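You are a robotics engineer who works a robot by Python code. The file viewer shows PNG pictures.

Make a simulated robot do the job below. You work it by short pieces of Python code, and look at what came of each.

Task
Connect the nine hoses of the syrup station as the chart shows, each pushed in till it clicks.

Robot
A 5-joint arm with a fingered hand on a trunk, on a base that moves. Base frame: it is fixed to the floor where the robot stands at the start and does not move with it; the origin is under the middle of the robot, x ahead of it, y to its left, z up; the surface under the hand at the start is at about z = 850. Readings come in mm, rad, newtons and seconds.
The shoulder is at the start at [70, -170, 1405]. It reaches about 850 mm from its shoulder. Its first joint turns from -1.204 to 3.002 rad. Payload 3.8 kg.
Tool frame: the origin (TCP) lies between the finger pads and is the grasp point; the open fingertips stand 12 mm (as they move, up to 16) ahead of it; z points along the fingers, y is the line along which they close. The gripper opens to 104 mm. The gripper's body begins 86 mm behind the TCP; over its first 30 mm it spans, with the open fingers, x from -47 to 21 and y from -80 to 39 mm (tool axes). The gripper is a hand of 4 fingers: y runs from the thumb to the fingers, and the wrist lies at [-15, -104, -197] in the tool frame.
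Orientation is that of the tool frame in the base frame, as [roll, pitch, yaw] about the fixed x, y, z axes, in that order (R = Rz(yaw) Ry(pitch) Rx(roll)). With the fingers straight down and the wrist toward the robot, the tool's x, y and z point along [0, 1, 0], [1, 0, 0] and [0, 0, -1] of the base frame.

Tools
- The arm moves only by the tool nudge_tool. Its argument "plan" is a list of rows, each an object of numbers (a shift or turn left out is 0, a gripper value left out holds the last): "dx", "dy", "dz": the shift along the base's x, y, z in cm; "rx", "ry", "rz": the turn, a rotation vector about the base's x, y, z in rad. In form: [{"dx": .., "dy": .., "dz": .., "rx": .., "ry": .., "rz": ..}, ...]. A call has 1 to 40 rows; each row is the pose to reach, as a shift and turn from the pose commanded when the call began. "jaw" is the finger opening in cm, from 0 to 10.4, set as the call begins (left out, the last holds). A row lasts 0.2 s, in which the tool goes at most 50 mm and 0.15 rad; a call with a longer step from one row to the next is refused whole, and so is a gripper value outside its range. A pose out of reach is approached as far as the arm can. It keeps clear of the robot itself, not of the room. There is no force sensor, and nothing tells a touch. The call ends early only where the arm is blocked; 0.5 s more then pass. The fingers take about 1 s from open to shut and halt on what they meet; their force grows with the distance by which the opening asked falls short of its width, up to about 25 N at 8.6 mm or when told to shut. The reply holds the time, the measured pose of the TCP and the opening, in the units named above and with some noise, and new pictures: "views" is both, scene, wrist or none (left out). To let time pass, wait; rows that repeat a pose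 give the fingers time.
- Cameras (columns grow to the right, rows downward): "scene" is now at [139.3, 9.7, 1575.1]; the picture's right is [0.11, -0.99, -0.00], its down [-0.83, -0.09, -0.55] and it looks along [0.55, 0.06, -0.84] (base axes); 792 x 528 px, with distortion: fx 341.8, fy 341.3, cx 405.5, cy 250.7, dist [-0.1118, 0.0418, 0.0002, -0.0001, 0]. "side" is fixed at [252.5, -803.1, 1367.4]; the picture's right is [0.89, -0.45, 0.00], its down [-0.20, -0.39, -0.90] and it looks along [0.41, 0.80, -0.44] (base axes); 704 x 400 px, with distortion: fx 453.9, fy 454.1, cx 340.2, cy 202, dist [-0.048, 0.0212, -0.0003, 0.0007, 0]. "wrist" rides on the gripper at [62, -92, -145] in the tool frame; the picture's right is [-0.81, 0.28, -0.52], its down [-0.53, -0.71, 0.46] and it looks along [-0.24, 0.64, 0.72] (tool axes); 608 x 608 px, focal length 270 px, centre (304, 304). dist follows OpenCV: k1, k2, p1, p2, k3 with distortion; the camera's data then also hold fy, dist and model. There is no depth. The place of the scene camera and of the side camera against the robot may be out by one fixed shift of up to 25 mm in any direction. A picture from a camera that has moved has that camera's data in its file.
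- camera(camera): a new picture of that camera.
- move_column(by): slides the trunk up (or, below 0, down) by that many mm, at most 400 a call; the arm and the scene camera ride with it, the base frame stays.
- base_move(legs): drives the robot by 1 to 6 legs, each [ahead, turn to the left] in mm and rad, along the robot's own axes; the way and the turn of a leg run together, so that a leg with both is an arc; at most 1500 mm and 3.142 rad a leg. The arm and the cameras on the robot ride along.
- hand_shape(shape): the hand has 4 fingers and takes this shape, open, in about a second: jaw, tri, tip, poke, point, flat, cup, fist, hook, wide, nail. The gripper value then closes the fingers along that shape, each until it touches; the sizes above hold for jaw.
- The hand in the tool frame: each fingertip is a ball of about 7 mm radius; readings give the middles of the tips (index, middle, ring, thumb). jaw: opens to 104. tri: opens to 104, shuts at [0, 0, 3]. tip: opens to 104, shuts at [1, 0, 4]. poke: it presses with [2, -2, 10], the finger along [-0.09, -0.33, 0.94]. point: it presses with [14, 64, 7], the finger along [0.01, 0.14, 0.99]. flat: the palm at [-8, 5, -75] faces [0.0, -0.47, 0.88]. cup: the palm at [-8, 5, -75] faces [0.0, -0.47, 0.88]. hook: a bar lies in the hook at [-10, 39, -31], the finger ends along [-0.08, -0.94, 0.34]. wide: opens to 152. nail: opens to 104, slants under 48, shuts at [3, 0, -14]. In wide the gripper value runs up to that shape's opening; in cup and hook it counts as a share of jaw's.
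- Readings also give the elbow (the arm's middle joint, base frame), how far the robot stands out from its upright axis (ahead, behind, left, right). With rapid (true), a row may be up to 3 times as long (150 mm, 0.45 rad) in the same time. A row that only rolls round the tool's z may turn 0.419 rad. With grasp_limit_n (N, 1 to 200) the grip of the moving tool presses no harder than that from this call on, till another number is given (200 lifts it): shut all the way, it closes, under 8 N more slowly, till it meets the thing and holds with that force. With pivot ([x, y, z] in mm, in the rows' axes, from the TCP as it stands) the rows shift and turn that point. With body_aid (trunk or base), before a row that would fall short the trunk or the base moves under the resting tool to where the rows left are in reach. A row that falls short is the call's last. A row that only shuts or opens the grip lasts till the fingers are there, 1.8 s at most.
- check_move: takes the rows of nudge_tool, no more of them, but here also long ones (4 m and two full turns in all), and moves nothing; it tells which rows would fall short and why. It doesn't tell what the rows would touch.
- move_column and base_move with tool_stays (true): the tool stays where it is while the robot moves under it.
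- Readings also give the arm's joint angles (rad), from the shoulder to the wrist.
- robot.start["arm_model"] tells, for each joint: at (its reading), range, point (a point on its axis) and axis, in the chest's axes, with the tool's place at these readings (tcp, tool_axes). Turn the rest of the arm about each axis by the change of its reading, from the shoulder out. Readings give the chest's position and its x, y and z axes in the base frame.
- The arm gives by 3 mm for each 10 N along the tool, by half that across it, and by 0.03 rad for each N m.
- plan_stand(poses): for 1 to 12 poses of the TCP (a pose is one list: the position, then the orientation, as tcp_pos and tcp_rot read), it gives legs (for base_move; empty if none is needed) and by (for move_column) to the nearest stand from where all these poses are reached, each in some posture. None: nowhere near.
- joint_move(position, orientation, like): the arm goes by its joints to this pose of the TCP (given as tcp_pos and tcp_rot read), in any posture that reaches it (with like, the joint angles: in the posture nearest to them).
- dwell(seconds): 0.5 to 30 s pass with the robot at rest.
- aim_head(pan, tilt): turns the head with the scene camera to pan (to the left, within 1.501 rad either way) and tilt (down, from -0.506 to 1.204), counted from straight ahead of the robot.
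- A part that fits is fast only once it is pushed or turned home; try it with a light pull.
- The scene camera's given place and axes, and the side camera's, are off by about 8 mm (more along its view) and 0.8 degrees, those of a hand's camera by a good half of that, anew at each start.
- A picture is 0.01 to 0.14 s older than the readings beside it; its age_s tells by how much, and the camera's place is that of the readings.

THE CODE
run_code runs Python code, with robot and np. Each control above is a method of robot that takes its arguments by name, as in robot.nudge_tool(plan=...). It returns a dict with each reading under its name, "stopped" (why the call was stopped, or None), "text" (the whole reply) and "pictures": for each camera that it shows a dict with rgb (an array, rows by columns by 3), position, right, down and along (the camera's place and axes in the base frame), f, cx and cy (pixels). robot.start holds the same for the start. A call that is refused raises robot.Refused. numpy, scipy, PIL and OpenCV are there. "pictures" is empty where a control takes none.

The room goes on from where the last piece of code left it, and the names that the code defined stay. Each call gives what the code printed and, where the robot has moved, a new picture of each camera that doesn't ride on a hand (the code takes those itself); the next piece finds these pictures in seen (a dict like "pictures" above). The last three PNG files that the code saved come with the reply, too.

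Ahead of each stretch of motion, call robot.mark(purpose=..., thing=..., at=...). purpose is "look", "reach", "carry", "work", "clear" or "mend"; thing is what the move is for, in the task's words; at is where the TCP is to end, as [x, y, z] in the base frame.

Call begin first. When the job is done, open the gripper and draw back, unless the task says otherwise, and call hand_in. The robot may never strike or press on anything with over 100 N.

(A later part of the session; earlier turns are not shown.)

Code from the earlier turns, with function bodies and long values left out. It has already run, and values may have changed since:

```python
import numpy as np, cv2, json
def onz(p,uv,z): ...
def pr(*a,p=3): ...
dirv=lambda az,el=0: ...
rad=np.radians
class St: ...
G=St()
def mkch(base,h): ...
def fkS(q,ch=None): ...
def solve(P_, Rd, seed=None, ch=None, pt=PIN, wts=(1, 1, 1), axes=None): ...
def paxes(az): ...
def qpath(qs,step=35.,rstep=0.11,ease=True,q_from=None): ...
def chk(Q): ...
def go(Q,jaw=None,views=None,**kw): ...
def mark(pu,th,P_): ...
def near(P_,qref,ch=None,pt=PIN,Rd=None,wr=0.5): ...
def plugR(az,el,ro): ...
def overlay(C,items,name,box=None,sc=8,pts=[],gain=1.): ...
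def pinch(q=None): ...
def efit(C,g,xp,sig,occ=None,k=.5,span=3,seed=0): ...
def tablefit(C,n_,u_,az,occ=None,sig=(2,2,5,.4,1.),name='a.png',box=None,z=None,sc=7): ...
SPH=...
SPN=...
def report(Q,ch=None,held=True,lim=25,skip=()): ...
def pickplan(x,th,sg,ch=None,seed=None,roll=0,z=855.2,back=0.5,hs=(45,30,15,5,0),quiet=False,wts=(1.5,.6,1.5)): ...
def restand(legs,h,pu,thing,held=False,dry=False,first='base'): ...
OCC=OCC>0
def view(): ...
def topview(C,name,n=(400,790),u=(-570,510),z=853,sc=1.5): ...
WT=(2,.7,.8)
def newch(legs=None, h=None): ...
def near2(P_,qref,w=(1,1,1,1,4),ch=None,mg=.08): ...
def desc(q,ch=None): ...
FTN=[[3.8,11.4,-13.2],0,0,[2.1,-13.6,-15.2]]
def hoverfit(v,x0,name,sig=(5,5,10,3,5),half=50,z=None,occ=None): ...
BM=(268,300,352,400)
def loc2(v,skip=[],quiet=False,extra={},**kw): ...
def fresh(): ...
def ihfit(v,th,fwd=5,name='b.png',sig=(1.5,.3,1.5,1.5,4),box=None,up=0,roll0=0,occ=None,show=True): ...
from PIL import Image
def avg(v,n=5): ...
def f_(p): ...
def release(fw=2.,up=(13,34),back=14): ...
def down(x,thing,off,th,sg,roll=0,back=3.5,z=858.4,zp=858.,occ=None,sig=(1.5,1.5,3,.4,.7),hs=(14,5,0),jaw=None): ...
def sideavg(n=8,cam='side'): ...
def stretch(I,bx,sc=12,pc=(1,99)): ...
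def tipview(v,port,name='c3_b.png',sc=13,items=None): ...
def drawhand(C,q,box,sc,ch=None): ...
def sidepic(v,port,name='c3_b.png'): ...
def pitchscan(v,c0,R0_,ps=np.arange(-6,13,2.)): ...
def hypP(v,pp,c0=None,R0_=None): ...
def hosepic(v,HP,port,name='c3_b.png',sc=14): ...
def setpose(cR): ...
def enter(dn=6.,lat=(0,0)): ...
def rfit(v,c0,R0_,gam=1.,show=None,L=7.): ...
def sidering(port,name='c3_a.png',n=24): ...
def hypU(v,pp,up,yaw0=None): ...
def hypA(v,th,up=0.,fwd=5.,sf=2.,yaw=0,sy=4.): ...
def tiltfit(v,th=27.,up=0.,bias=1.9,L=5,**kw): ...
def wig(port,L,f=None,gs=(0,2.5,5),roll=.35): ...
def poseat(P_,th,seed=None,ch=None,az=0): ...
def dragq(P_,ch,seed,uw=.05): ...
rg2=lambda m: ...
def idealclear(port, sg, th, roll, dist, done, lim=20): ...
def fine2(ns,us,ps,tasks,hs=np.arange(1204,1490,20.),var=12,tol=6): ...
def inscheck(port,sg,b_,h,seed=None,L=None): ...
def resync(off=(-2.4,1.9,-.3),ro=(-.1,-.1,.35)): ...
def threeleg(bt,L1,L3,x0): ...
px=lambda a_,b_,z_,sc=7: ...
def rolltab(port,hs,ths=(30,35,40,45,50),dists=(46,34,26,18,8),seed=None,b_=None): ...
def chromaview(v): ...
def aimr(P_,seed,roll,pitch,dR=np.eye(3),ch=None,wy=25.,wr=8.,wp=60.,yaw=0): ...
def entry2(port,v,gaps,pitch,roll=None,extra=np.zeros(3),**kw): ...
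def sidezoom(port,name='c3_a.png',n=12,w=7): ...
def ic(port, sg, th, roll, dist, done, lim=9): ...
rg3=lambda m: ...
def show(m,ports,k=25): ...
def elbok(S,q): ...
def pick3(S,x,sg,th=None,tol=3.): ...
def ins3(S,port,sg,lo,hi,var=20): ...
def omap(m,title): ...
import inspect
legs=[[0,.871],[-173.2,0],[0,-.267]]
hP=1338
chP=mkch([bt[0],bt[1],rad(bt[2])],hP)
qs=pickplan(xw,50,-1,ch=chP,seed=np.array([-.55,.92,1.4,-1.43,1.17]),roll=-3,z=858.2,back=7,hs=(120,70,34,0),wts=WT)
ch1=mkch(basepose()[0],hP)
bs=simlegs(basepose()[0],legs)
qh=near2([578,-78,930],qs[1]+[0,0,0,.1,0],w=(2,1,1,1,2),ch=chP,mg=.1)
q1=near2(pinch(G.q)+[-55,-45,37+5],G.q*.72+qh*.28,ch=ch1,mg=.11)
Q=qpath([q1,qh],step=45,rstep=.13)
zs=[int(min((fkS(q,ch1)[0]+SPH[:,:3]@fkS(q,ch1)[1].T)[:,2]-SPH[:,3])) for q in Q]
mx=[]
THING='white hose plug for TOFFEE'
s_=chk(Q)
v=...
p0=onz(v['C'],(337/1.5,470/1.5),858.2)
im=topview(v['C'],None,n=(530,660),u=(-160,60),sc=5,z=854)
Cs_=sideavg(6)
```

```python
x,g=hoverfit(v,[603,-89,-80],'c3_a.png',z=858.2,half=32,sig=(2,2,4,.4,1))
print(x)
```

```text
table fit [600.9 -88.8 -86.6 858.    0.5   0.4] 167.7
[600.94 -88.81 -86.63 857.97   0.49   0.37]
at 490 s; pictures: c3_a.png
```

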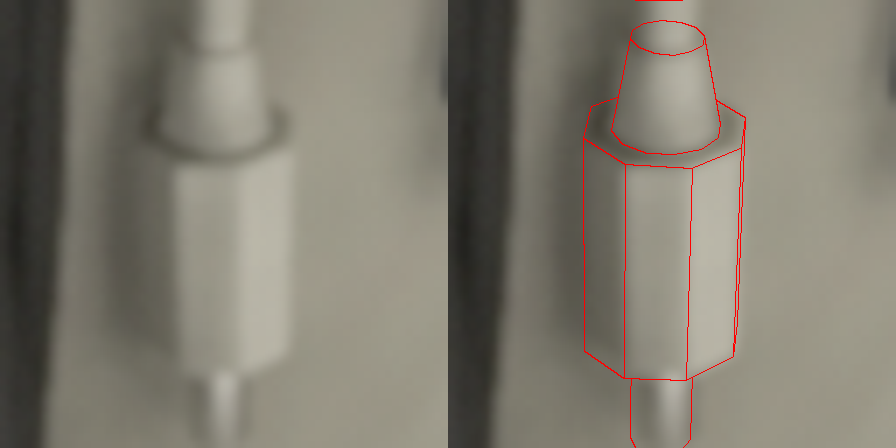

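```python
xw=x.copy();print(v['off'])
qs=pickplan(xw[:3],50,-1,seed=np.array([-.41,.87,1.5,-1.74,1.15]),roll=-3,z=858.2,back=7,hs=(34,0),wts=WT)
p_,R=fkS(qs[-1]);P_=SPH[:,:3]@R.T+p_
for nme,a_,r_ in zip(SPN,P_,SPH[:,3]): print(nme,a_.round(),r_)
print(G.r['fingertips'],FTN)
```

```text
[-2.52 -0.23  0.19]
pick q [-0.4   0.86  1.48 -1.79  1.15] err roll,pitch,yaw [0.3 2.  0.4] 0.06
itip [614. -81. 858.] 7.0
idip [628. -75. 863.] 7.5
imid [636. -64. 870.] 8.0
ipip [642. -51. 877.] 9.0
imcp [617. -21. 899.] 14.0
mpip [633. -73. 883.] 8.0
mdip [610. -75. 880.] 8.0
rpip [631. -82. 900.] 8.0
rdip [608. -82. 898.] 8.0
rmcp [617. -49. 929.] 14.0
ttip [588. -83. 859.] 7.7
tip2 [566. -82. 859.] 9.0
tmid [554. -55. 883.] 13.0
tbase [556. -26. 904.] 18.0
palm [572. -14. 931.] 36.0
palm2 [529.   4. 950.] 42.0
wrist [480.  41. 979.] 55.0
cam [488.  56. 889.] 16.0
[[2.7, 18.8, -14.0], [-8.7, -3.5, -47.3], [-24.6, -6.8, -55.5], [1.9, -19.6, -15.2]] [[3.8, 11.4, -13.2], 0, 0, [2.1, -13.6, -15.2]]
at 490 s; pictures: none, as the robot has not moved
```

```python
off=np.array([-2.8,0.3,0.])
qs=pickplan(xw[:3]-[off[0],off[1],0],50,-1,seed=np.array([-.41,.87,1.5,-1.74,1.15]),roll=-13,z=861.2,back=5,hs=(30,12,0),wts=WT)
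for q in qs: print(desc(q))
p_,R=fkS(qs[-1]);P_=SPH[:,:3]@R.T+p_+off
print([(nme,a_.round().tolist(),round(a_[2]-r_)) for nme,a_,r_ in zip(SPN,P_,SPH[:,3]) if a_[2]-r_<885])
Q=qpath(qs,step=16);print(len(Q),chk(Q));report(Q,held=False)
```

```text
pick q [-0.29  0.83  1.36 -1.83  0.88] err roll,pitch,yaw [ 1.2 11.5  1.4] 0.3
q [-0.3   0.87  1.43 -1.93  0.87] pinch [603. -84. 891.] az -86 el 14 roll 4 cam [495.  60. 902.] wrist [498.  67. 994.] elbow [ 425. -179. 1119.]
q [-0.3   0.85  1.39 -1.87  0.89] pinch [603. -84. 873.] az -85 el 12 roll 4 cam [495.  59. 891.] wrist [499.  62. 983.] elbow [ 420. -179. 1114.]
q [-0.29  0.83  1.36 -1.83  0.88] pinch [603. -84. 861.] az -85 el 11 roll 6 cam [495.  59. 883.] wrist [501.  60. 975.] elbow [ 416. -177. 1109.]
[('itip', [614.0, -83.0, 859.0], 852), ('idip', [629.0, -76.0, 860.0], 853), ('imid', [637.0, -64.0, 864.0], 856), ('ipip', [644.0, -50.0, 868.0], 859), ('imcp', [622.0, -17.0, 888.0], 874), ('mpip', [636.0, -71.0, 878.0], 870), ('mdip', [613.0, -73.0, 880.0], 872), ('ttip', [588.0, -84.0, 864.0], 856), ('tip2', [566.0, -83.0, 867.0], 858), ('tmid', [558.0, -53.0, 888.0], 875), ('tbase', [563.0, -20.0, 902.0], 884), ('cam', [492.0, 59.0, 883.0], 867)]
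8 every row is in reach
clear table/itip:2@7 table/idip:3@7 table/imid:6@7 table/ttip:6@7 table/tip2:8@7 table/ipip:9@7 table/cam:17@7 table/mpip:20@7 table/mdip:22@7 table/imcp:24@7 table/tmid:25@7 | margin 0.07
at 490 s; pictures: scene, side
```

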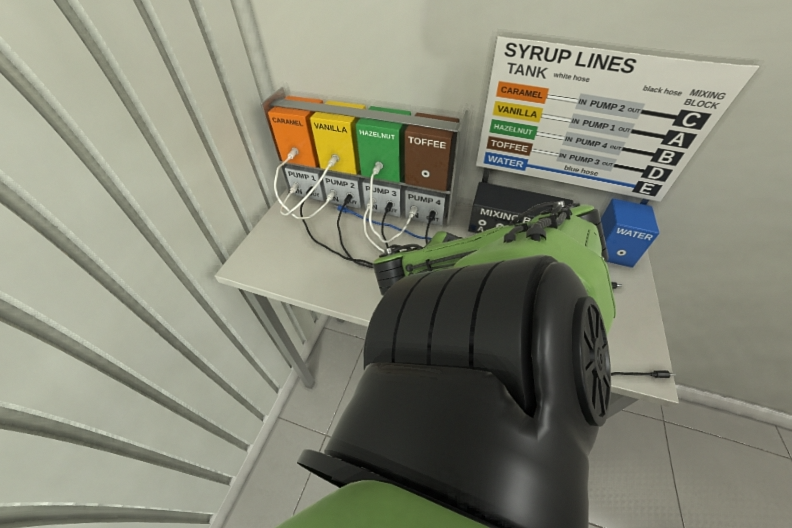

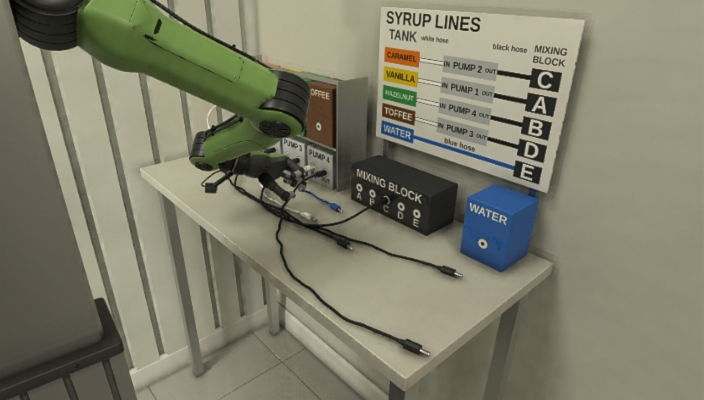

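```python
for th_,ro_,w_ in ((42,-13,(2,.7,.8)),(50,-13,(2,1.5,.4)),(46,-13,(2,1,.5)),(38,-13,(2,.7,.8))):
    qs=pickplan(xw[:3]-[off[0],off[1],0],th_,-1,seed=np.array([-.41,.87,1.5,-1.74,1.15]),roll=ro_,z=861.2,back=5,hs=(30,12,0),wts=w_)
    print(desc(qs[-1]));p_,R=fkS(qs[-1]);P_=SPH[:,:3]@R.T+p_+off
    print([(nme,a_.round().tolist(),round(a_[2]-r_)) for nme,a_,r_ in zip(SPN,P_,SPH[:,3]) if a_[2]-r_<866])
for az in (-86,-80,-74):
    qs=pickplan([629,-86,az],50,-1,seed=np.array([-.41,.87,1.5,-1.74,1.15]),roll=-3,z=858.2,back=7,hs=(0,),wts=WT)
```

```text
pick q [-0.28  0.83  1.35 -1.84  0.9 ] err roll,pitch,yaw [ 1.9 18.7  1.6] 0.49
q [-0.28  0.83  1.35 -1.84  0.9 ] pinch [603. -84. 861.] az -86 el 10 roll 5 cam [498.  61. 883.] wrist [502.  62. 974.] elbow [ 416. -175. 1108.]
[('itip', [614.0, -83.0, 859.0], 852), ('idip', [629.0, -77.0, 861.0], 853), ('imid', [637.0, -65.0, 864.0], 856), ('ipip', [645.0, -51.0, 869.0], 860), ('ttip', [588.0, -84.0, 863.0], 855), ('tip2', [566.0, -82.0, 866.0], 857)]
pick q [-0.62  0.95  1.66 -1.57  1.02] err roll,pitch,yaw [ 3.1  3.4 22.8] 0.61
q [-0.62  0.95  1.66 -1.57  1.02] pinch [603. -84. 861.] az -63 el 3 roll 4 cam [451.   5. 900.] wrist [459.  -3. 991.] elbow [ 437. -233. 1159.]
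[('itip', [612.0, -78.0, 859.0], 852), ('idip', [624.0, -67.0, 862.0], 854), ('imid', [627.0, -53.0, 866.0], 858), ('ipip', [629.0, -38.0, 872.0], 863), ('ttip', [589.0, -89.0, 863.0], 855), ('tip2', [569.0, -97.0, 866.0], 857)]
pick q [-0.41  0.87  1.49 -1.75  0.94] err roll,pitch,yaw [ 3.2 12.1 10. ] 0.72
q [-0.41  0.87  1.49 -1.75  0.94] pinch [603. -84. 861.] az -77 el 8 roll 4 cam [476.  41. 889.] wrist [481.  38. 981.] elbow [ 422. -202. 1123.]
[('itip', [613.0, -81.0, 859.0], 852), ('idip', [627.0, -72.0, 861.0], 854), ('imid', [634.0, -59.0, 865.0], 857), ('ipip', [639.0, -45.0, 870.0], 861), ('ttip', [588.0, -86.0, 863.0], 855), ('tip2', [566.0, -88.0, 866.0], 857)]
pick q [-0.27  0.83  1.34 -1.84  0.92] err roll,pitch,yaw [ 2.2 22.3  1.6] 0.58
q [-0.27  0.83  1.34 -1.84  0.92] pinch [603. -84. 861.] az -87 el 10 roll 4 cam [500.  62. 882.] wrist [503.  62. 974.] elbow [ 415. -174. 1108.]
[('itip', [614.0, -83.0, 859.0], 852), ('idip', [629.0, -77.0, 861.0], 854), ('imid', [638.0, -65.0, 865.0], 857), ('ipip', [645.0, -52.0, 869.0], 860), ('ttip', [588.0, -84.0, 863.0], 855), ('tip2', [566.0, -82.0, 866.0], 857)]
pick q [-0.35  0.88  1.38 -1.71  1.11] err roll,pitch,yaw [0.3 2.3 0.3] 0.07
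pick q [-0.44  0.9   1.46 -1.65  1.13] err roll,pitch,yaw [0.1 1.1 0.2] 0.03
pick q [-0.53  0.94  1.53 -1.58  1.16] err roll,pitch,yaw [-0.  -0.3 -0.1] 0.01
at 490 s; pictures: none, as the robot has not moved
```

```python
qs=pickplan(xw[:3]-[off[0],off[1],0],46,-1,seed=np.array([-.41,.87,1.5,-1.74,1.15]),roll=-14,z=861.3,back=3.5,hs=(28,10,0),wts=(2,1,.5))
Q=qpath(qs,step=15);print(len(Q),chk(Q));report(Q,held=False,lim=15)
mark('reach',THING,fkS(Q[-1])[0]);r=go(Q,views='wrist');v=avg(loc2(view()),2);Tp,TR=v['T']
x,g=tablefit(v['C'],*xw[:3],OCC,box=BM,name='c3_a.png',z=858.2,sig=(1.5,1.5,3,.4,.7),sc=7)
ft=np.array(r['fingertips']);tp=[Tp+TR@ft[i] for i in(0,3)];A=plugR(rad(x[2]),0,0);d=A.T@((tp[0]+tp[1])/2-g[0]);pr('tips',tp,'tips-plug (fwd,left,up)',d,p=1);print(r['fingertips'])
Image.fromarray(v['C']['rgb']).resize((912,912)).save('c3_b.png')
```

```text
pick q [-0.4   0.87  1.48 -1.75  0.91] err roll,pitch,yaw [ 3.3 13.  10.4] 0.76
9 every row is in reach
clear table/itip:2@8 table/idip:3@8 table/ttip:5@8 table/imid:6@8 table/tip2:8@8 table/ipip:10@8 | margin 0.07
t 491.9 stop None pinch [600.2 -85.7 859.9] err [-3.3 -0.5 -0.8] [ 0.26  0.13 -0.23] gap 24.4 dq [-0.001 -0.004  0.009 -0.008  0.006] base [  -6.2 -178.4] 85.6 1336.0
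marks p4b p4m maxres 0.09 d [ 0.1 -0.6  0.4  0.4 -0.3 -0.5] pinch [600.8 -85.6 860.6] off [-2.6 -0.4 -0.1]
table fit [600.  -85.9 -88.2 857.3   0.2   0.6] 105.0
tips [array([620.4, -81.7, 858.7]), array([583.7, -89.6, 862.9])] tips-plug (fwd,left,up) [-0.2  2.1  3.4]
[[2.7, 18.8, -14.0], [-8.7, -3.5, -47.3], [-24.6, -6.8, -55.5], [2.5, -19.0, -14.4]]
at 492 s; pictures: scene, side, c3_a.png, c3_b.png
```

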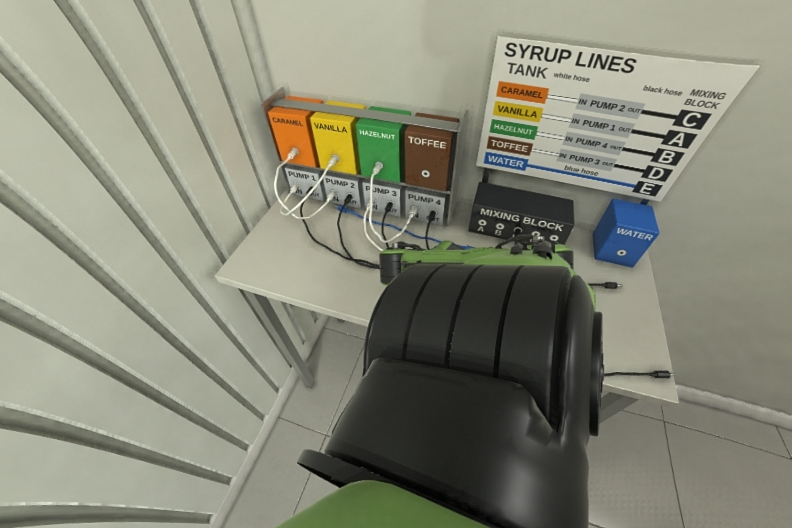

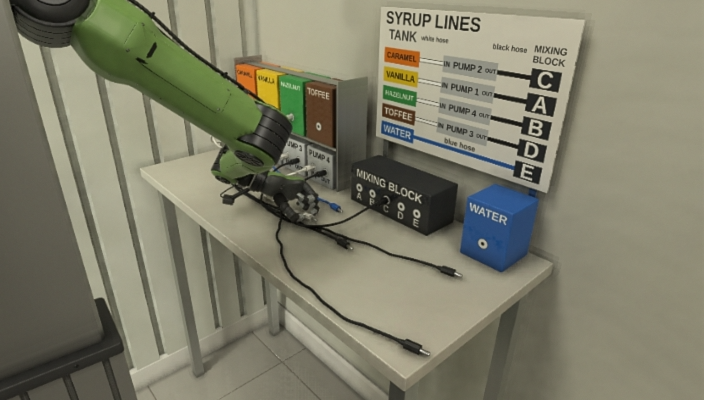

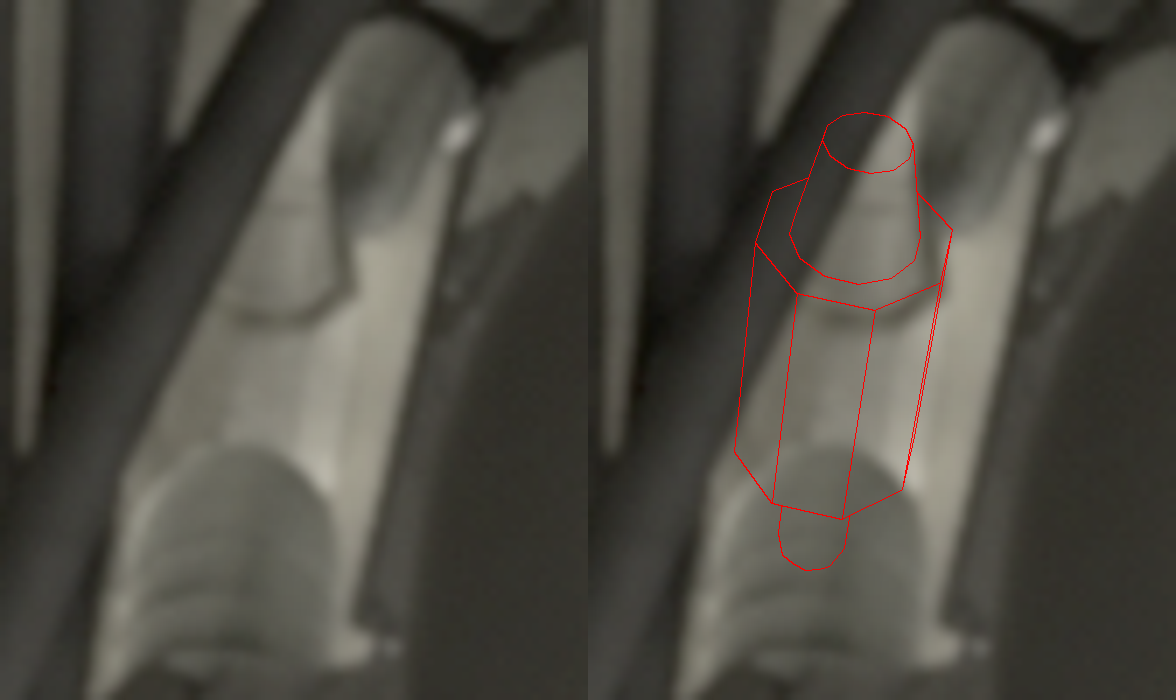

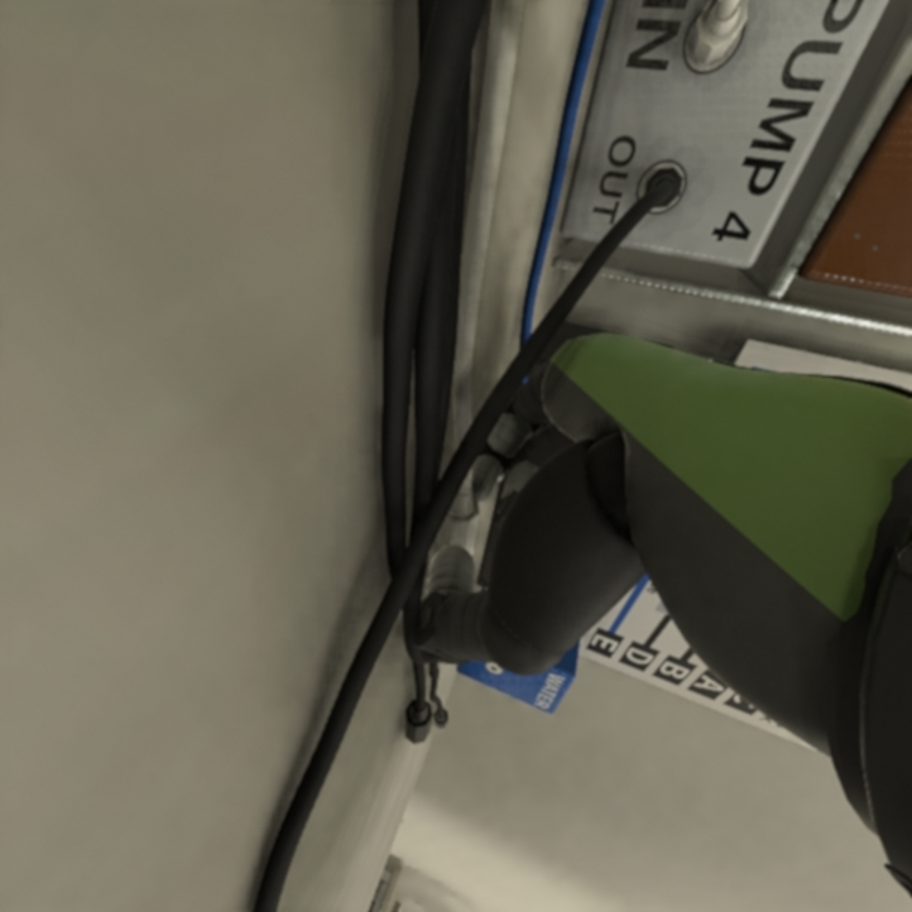

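```python
P0=pinch(G.q);Rw=fkS(G.q)[1];A=paxes(rad(-77))
qa=solve(P0+[0,0,-.5],Rw,G.q,axes=A,wts=(2,1,.7))[0];Q=[qa]*3;q=qa
for t in (.25,.55,.85,1.):
    q,e,d=solve(P0+np.array([27*t,3*t,-.5]),Rw,q,axes=A,wts=(2,1,.7));Q.append(q);print(desc(q),e.round(1))
Q=np.array(Q);print(chk(Q));report(Q,held=False,lim=8)
mark('carry',THING,fkS(Q[-1])[0]);r=go(Q,jaw=0,grasp_limit_n=7,views='wrist');v=avg(loc2(view()),2);Tp,TR=v['T']
ft=np.array(r['fingertips']);tp=[Tp+TR@ft[i] for i in(0,3)];pr(tp,p=1)
x,g=tablefit(v['C'],*((tp[0]+tp[1])/2+3*dirv(rad(-77)))[:2],-77,OCC,box=BM,name='c3_a.png',z=858.2,sig=(2,2,5,.6,1.5),sc=7)
Image.fromarray(v['C']['rgb']).resize((912,912)).save('c3_b.png')
```

```text
q [-0.39  0.87  1.46 -1.73  0.9 ] pinch [610. -84. 860.] az -77 el 9 roll 5 cam [483.  41. 887.] wrist [489.  40. 979.] elbow [ 422. -198. 1123.] [0.  0.1 0. ]
q [-0.38  0.87  1.43 -1.71  0.89] pinch [618. -84. 860.] az -77 el 9 roll 5 cam [491.  41. 887.] wrist [497.  41. 979.] elbow [ 424. -194. 1123.] [0.  0.2 0.1]
q [-0.36  0.88  1.39 -1.69  0.88] pinch [626. -83. 860.] az -77 el 9 roll 5 cam [499.  42. 887.] wrist [505.  42. 978.] elbow [ 425. -191. 1123.] [0.  0.2 0.1]
q [-0.36  0.88  1.38 -1.68  0.87] pinch [630. -82. 860.] az -77 el 9 roll 5 cam [503.  43. 887.] wrist [509.  42. 978.] elbow [ 426. -189. 1123.] [0.1 0.3 0.1]
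every row is in reach
clear table/itip:1@0 table/idip:3@6 table/ttip:5@6 table/imid:6@6 table/tip2:7@6 | margin 0.26
t 493.8 stop None pinch [627.5 -82.2 860.5] err [-2.9 -0.   0.2] [ 0.42  0.17 -0.34] gap 11.0 dq [ 0.003 -0.005  0.006 -0.008  0.004] base [  -6.2 -178.4] 85.6 1336.0
marks p4b p4m p4o maxres 0.13 d [ 0.  -0.3  0.6 -0.2 -0.3 -0.2] pinch [627.6 -82.  860.3] off [-2.8  0.2  0.1]
[array([640.5, -80.6, 858.7]), array([615. , -85.1, 863.1])]
table fit [634.4 -87.5 -88.  860.   -2.3   0.7] 202.8
at 494 s; pictures: scene, side, c3_a.png, c3_b.png
```

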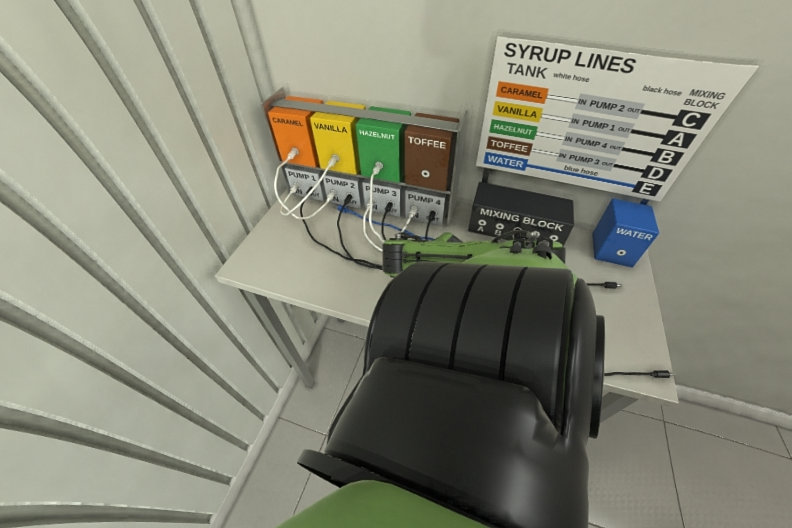

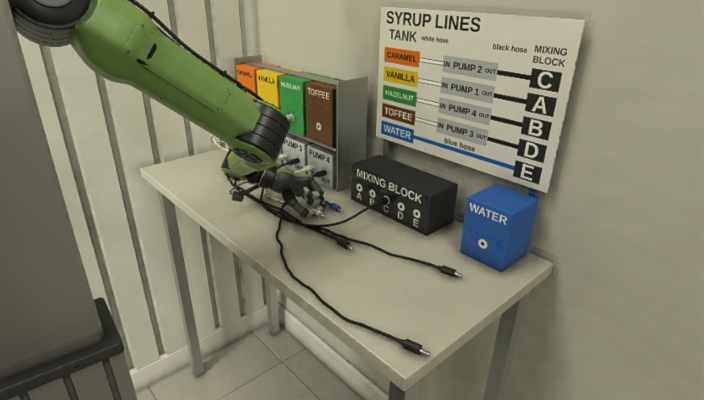

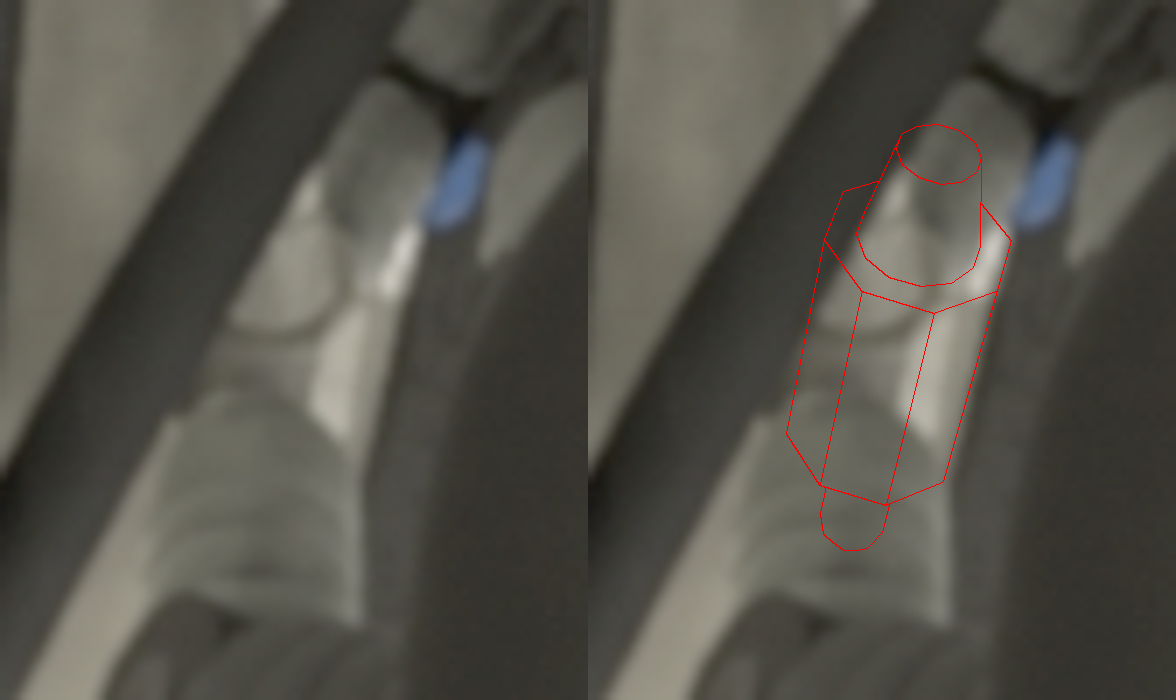

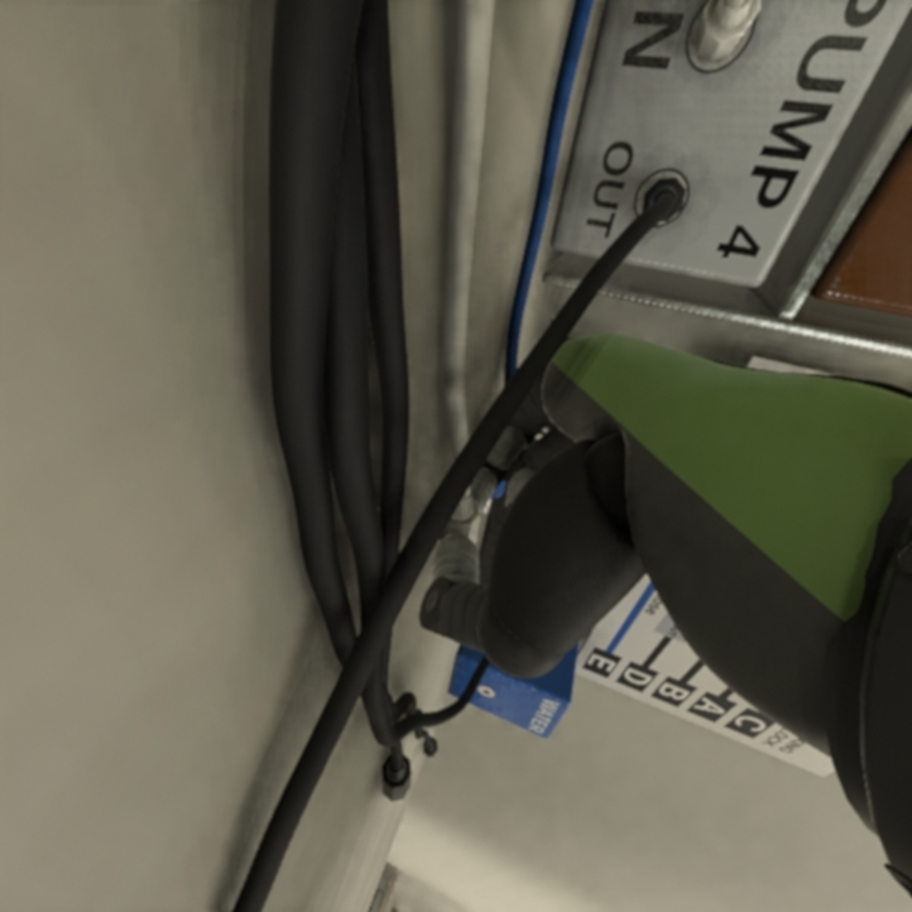

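```python
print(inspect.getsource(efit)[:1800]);print(type(OCC),getattr(OCC,'shape',None))
off=np.array([-2.8,0.2,0.1]);x1=np.array([628.3,-88,-80.])
qs=pickplan(x1-[off[0],off[1],0],50,-1,seed=G.q,roll=-3.5,z=858.5-off[2],back=6.5,hs=(0,),wts=WT)
Q=np.array([G.q]+list(qpath(qs,step=8,rstep=.08,ease=False)));print(chk(Q));report(Q,held=False,lim=8)
for q in Q: print(desc(q))
```

```text
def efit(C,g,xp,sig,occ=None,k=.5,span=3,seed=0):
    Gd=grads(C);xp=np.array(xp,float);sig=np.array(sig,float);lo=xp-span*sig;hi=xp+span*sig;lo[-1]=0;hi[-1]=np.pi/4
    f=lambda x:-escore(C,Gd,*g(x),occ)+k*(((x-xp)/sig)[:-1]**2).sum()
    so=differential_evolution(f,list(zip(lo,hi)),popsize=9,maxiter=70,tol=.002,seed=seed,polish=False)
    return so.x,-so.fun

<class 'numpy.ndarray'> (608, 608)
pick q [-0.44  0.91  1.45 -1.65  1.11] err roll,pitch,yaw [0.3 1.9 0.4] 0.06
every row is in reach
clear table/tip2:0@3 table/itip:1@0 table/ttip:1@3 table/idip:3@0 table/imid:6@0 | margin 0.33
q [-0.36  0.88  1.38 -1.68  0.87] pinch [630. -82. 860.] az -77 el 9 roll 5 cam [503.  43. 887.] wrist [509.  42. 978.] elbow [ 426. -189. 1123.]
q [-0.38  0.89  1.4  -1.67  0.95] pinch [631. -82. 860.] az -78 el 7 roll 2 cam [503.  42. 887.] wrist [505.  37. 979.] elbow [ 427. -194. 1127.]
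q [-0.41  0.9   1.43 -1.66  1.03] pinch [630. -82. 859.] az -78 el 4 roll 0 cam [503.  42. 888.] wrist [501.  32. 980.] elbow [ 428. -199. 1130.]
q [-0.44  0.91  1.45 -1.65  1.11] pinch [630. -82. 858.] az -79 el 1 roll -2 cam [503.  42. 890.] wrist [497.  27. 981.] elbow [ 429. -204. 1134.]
at 494 s; pictures: scene, side
```

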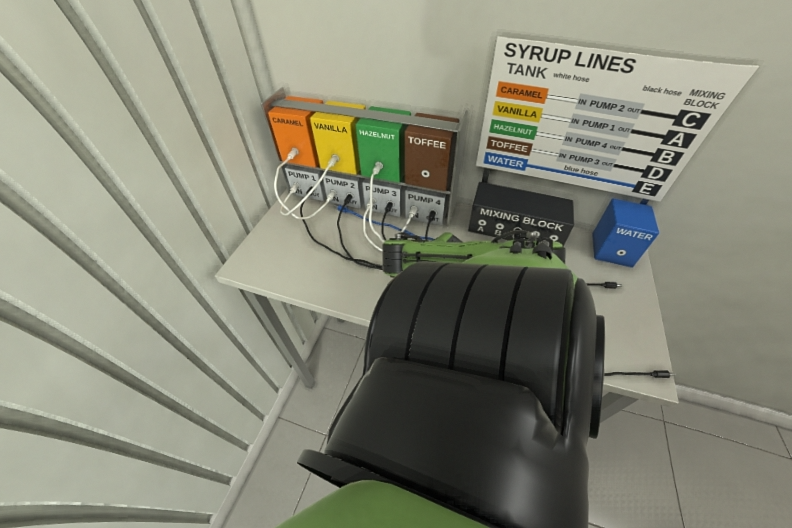

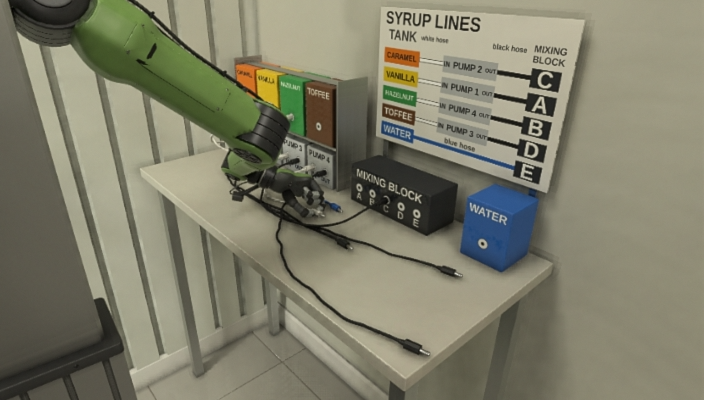

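```python
def darkocc(v,thr=62,dil=3):
    g_=v['C']['rgb'].astype(float).mean(2);m=(cv2.GaussianBlur(g_,(0,0),.6)<thr).astype(np.uint8);return (cv2.dilate(m,np.ones((dil,dil),np.uint8))>0)|(OCC>0)
print(OCC.dtype,OCC.mean());occ=darkocc(v)
for az0 in (-76,-82):
    x,g=tablefit(v['C'],628.3,-88,az0,occ,box=BM,name='c3_a.png',z=858.3,sig=(.8,1.5,3,.4,1.2),sc=8)
im=np.array(Image.fromarray(v['C']['rgb']).crop(BM).resize(((BM[2]-BM[0])*8,(BM[3]-BM[1])*8),Image.BICUBIC));mo=np.kron(occ[BM[1]:BM[3],BM[0]:BM[2]],np.ones((8,8)))>0;im[mo]=im[mo]//2+[60,0,0];Image.fromarray(im).save('c3_b.png')
```

```text
bool 0.07096714854570638
table fit [629.9 -84.1 -79.6 859.2   1.    0.6] 63.1
table fit [630.7 -86.9 -87.  859.5  -3.3   0.7] 72.2
at 494 s; pictures: c3_a.png, c3_b.png
```

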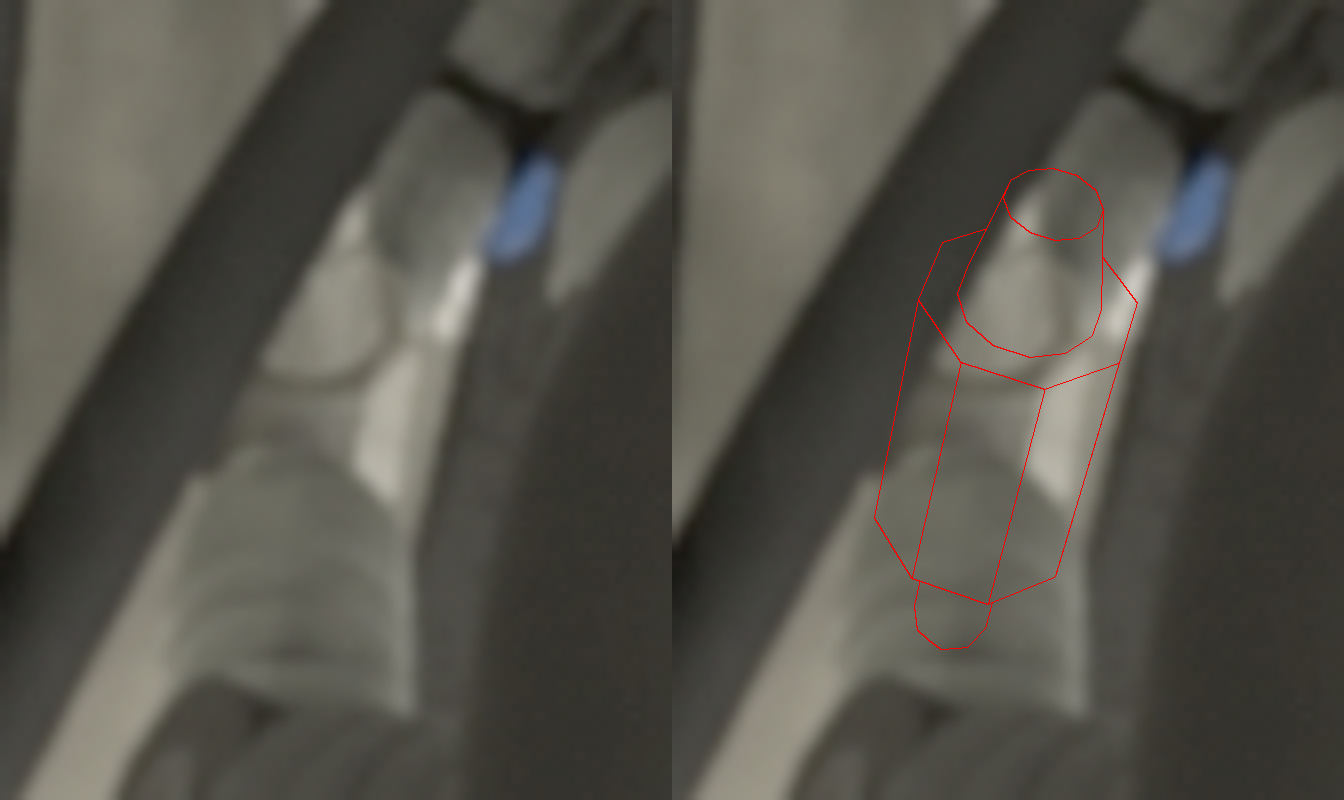

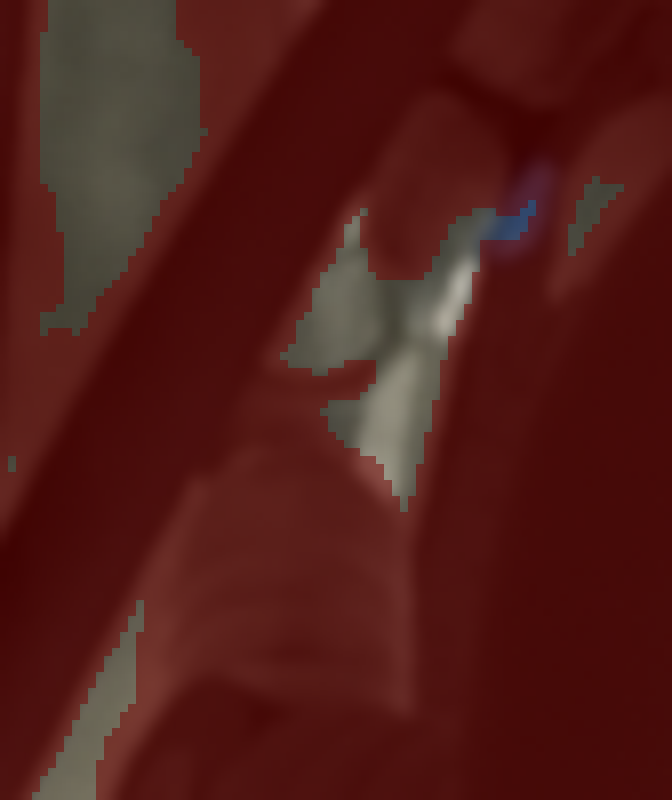

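```python
uv=np.array([BM[0]+323/8-.5,BM[1]+325/8-.5])
for z in (857.8,858.2,858.8): 
    p=onz(v['C'],uv,z);print(z,p,'centre',p+12.75*dirv(rad(-79)))
p=onz(v['C'],uv,858.2);c_=p+12.75*dirv(rad(-79));overlay(v['C'],[(c_,plugR(rad(-79),0,.6))],'c3_a.png',box=BM,sc=8,gain=1.6);print((tp[0]+tp[1])/2)
```

```text
857.8 [631.11 -78.68 857.8 ] centre [633.54 -91.2  857.8 ]
858.2 [629.39 -76.99 858.2 ] centre [631.82 -89.5  858.2 ]
858.8 [626.8  -74.44 858.8 ] centre [629.24 -86.96 858.8 ]
[627.75 -82.82 860.87]
at 494 s; pictures: c3_a.png
```

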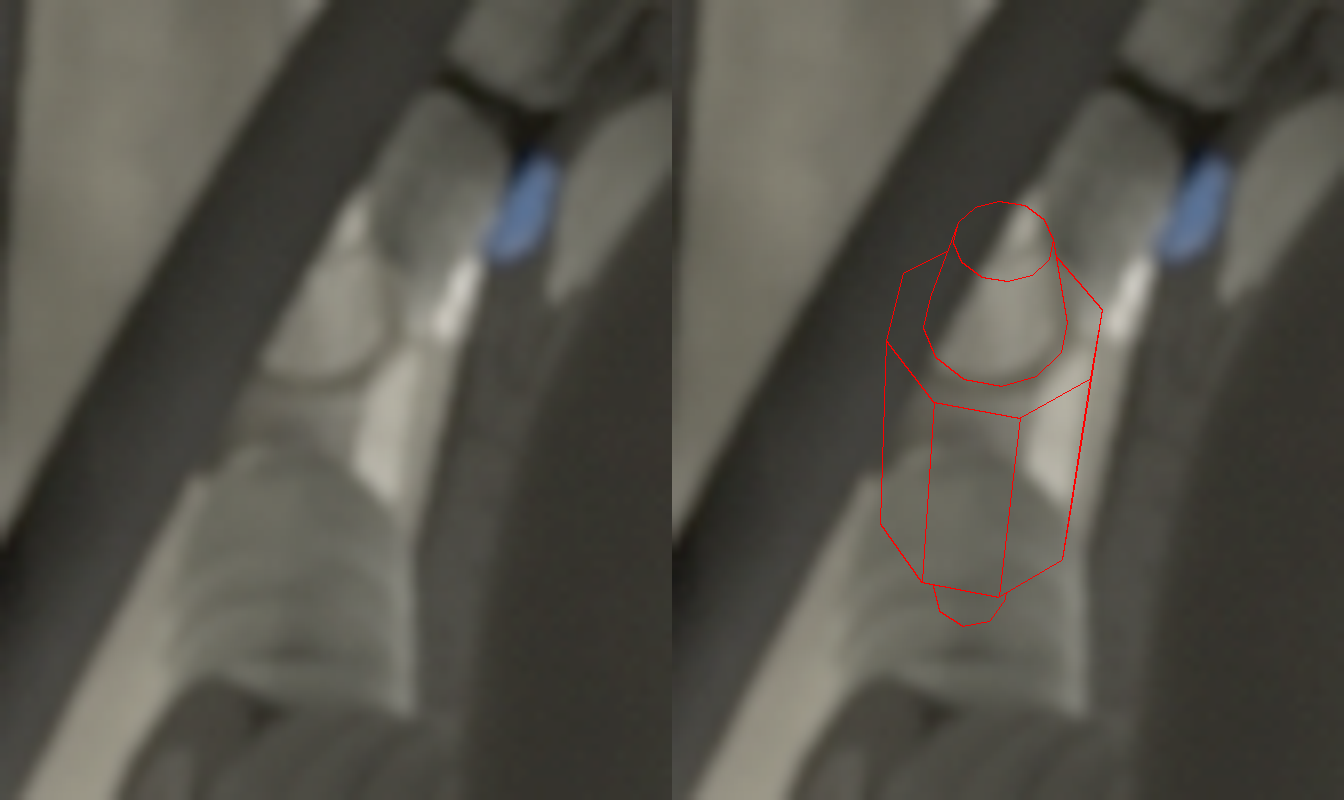

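```python
x1=np.array([628.6,-86.5,-79.5])
qs=pickplan(x1-[off[0],off[1],0],50,-1,seed=G.q,roll=-3.5,z=858.4-off[2],back=6.3,hs=(0,),wts=WT)
Q=np.array([G.q]+list(qpath(qs,step=8,rstep=.08,ease=False)));print(chk(Q))
mark('reach',THING,fkS(Q[-1])[0]);r=go(Q,jaw=2.2,grasp_limit_n=200,views='wrist');v=avg(loc2(view()),2);Tp,TR=v['T']
ft=np.array(r['fingertips']);tp=[Tp+TR@ft[i] for i in(0,3)];pr(tp,p=1);print(r['fingertips'])
overlay(v['C'],[(np.r_[x1[:2],858.2],plugR(rad(-79),0,.6))],'c3_a.png',box=BM,sc=8,gain=1.6)
Image.fromarray(v['C']['rgb']).resize((912,912)).save('c3_b.png')
```

```text
pick q [-0.44  0.91  1.46 -1.64  1.11] err roll,pitch,yaw [0.2 1.7 0.3] 0.05
every row is in reach
t 495.7 stop None pinch [625.7 -81.  857.6] err [-4.6 -0.5 -0.7] [ 0.25  0.08 -0.23] gap 22.2 dq [-0.001 -0.005  0.007 -0.006  0.006] base [  -6.2 -178.4] 85.6 1336.0
marks p4b p4m maxres 0.12 d [ 0.2 -1.   0.2  0.4  0.  -0.7] pinch [627.  -81.2 858. ] off [-3.3 -0.7 -0.2]
[array([646.3, -78.4, 859.5]), array([609.3, -84.9, 858.6])]
[[1.9, 18.2, -13.8], [-7.9, -4.1, -47.4], [-24.6, -6.4, -54.6], [1.9, -19.3, -15.1]]
at 496 s; pictures: scene, side, c3_a.png, c3_b.png
```

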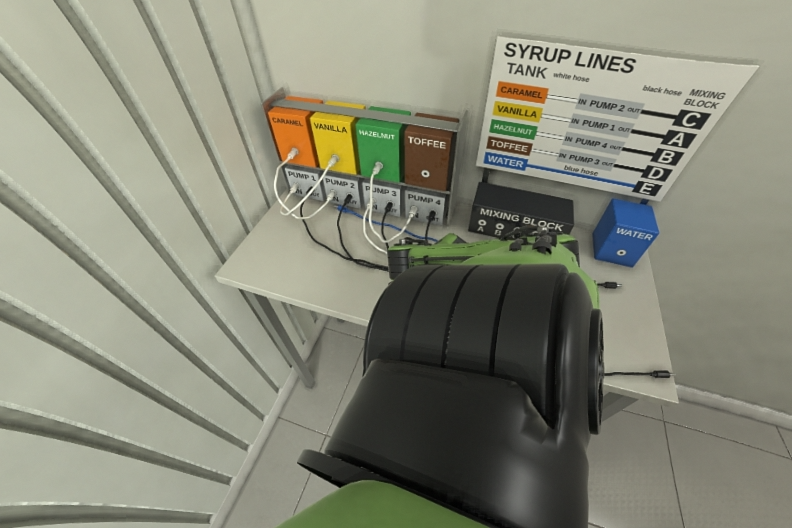

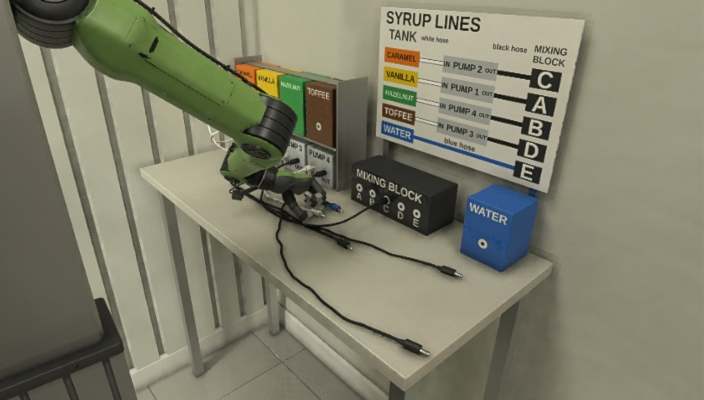

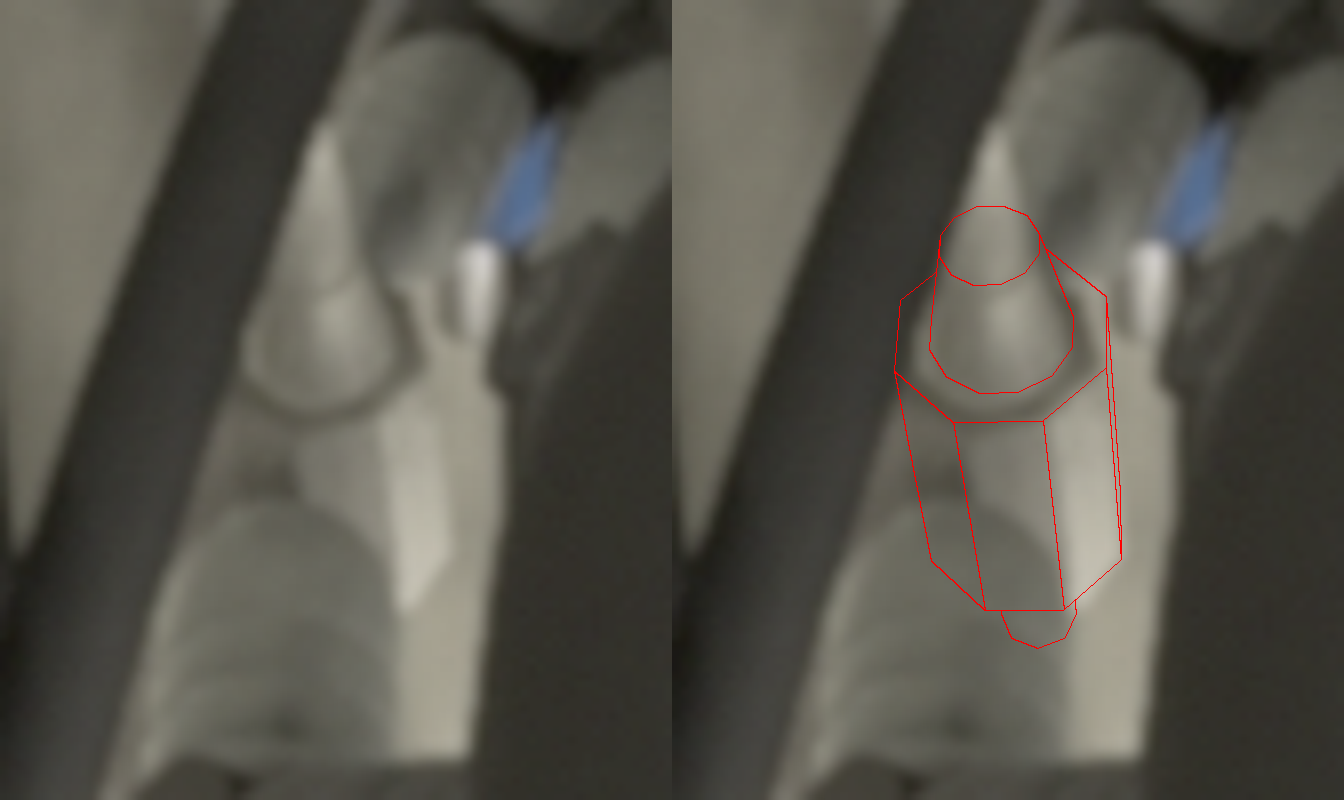

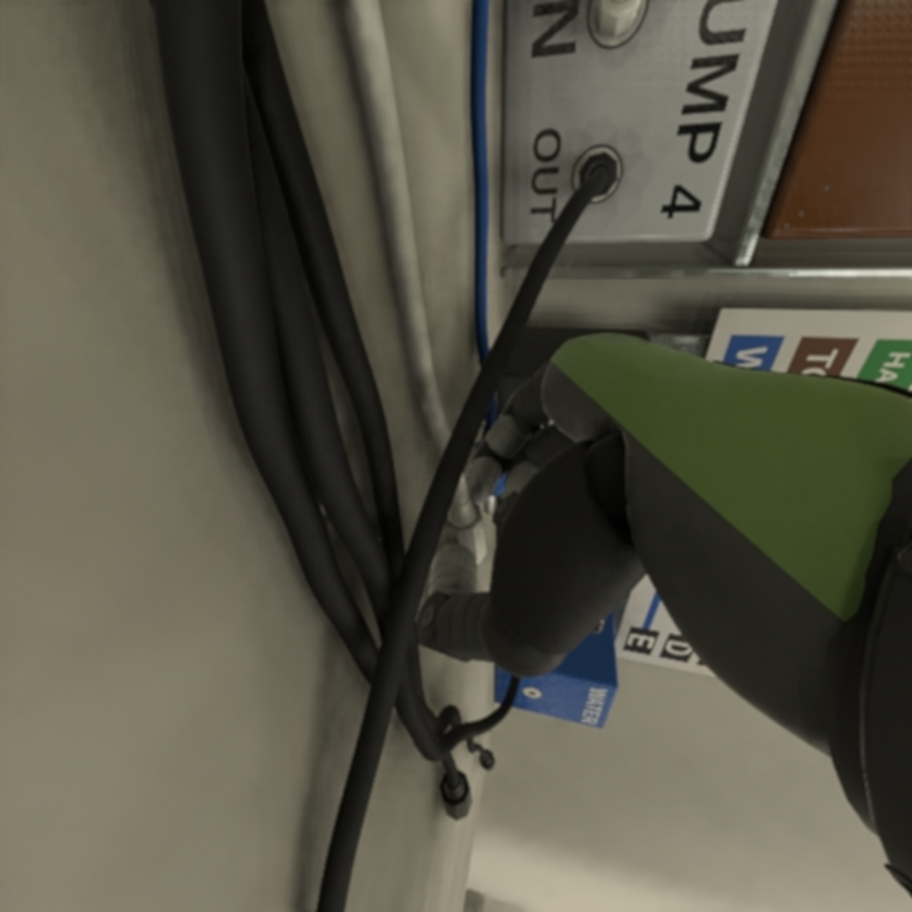

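```python
q=near(pinch(G.q)+[0.3,0.3,-.6],G.q,wr=2)
mark('reach',THING,fkS(q)[0]);r=go([q]*3,jaw=0,grasp_limit_n=6,views='wrist');v=avg(loc2(view()),2);Tp,TR=v['T']
ft=np.array(r['fingertips']);tp=[Tp+TR@ft[i] for i in(0,3)];pr(tp,p=1);print(r['fingertips'])
g_=v['C']['rgb'].astype(float).mean(2);occ=(cv2.dilate((cv2.GaussianBlur(g_,(0,0),.6)<45).astype(np.uint8),np.ones((4,4),np.uint8))>0)|OCC
x=ihfit(v,51.5,fwd=6.3,name='c3_a.png',occ=occ,sig=(1.2,.3,1.2,1.5,3))
Image.fromarray(v['C']['rgb']).resize((912,912)).save('c3_b.png')
```

```text
t 496.8 stop None pinch [627.2 -80.7 857.5] err [-3.3 -0.5 -0.3] [ 0.29  0.13 -0.07] gap 13.2 dq [ 0.001 -0.004  0.01  -0.008  0.004] base [  -6.2 -178.4] 85.6 1336.0
marks p4b p4m maxres 0.09 d [ 0.2 -0.9  0.3  0.4 -0.1 -0.6] pinch [627.8 -80.5 857.7] off [-2.8 -0.3  0.1]
[array([642. , -77.1, 857. ]), array([615.3, -82.1, 858.4])]
[[4.3, 13.3, -13.8], [-7.8, -4.8, -51.6], [-25.0, -7.4, -59.4], [2.6, -13.8, -15.8]]
ih fit [-4.4  0.2  4.7 -1.5 -1.   0.7] 135
plug centre vs tips (fwd,left,up) [ 2.3 -0.5  4.6] yaw -1.5 theta 52.2 tip dist 27.2
at 497 s; pictures: scene, side, c3_a.png, c3_b.png
```

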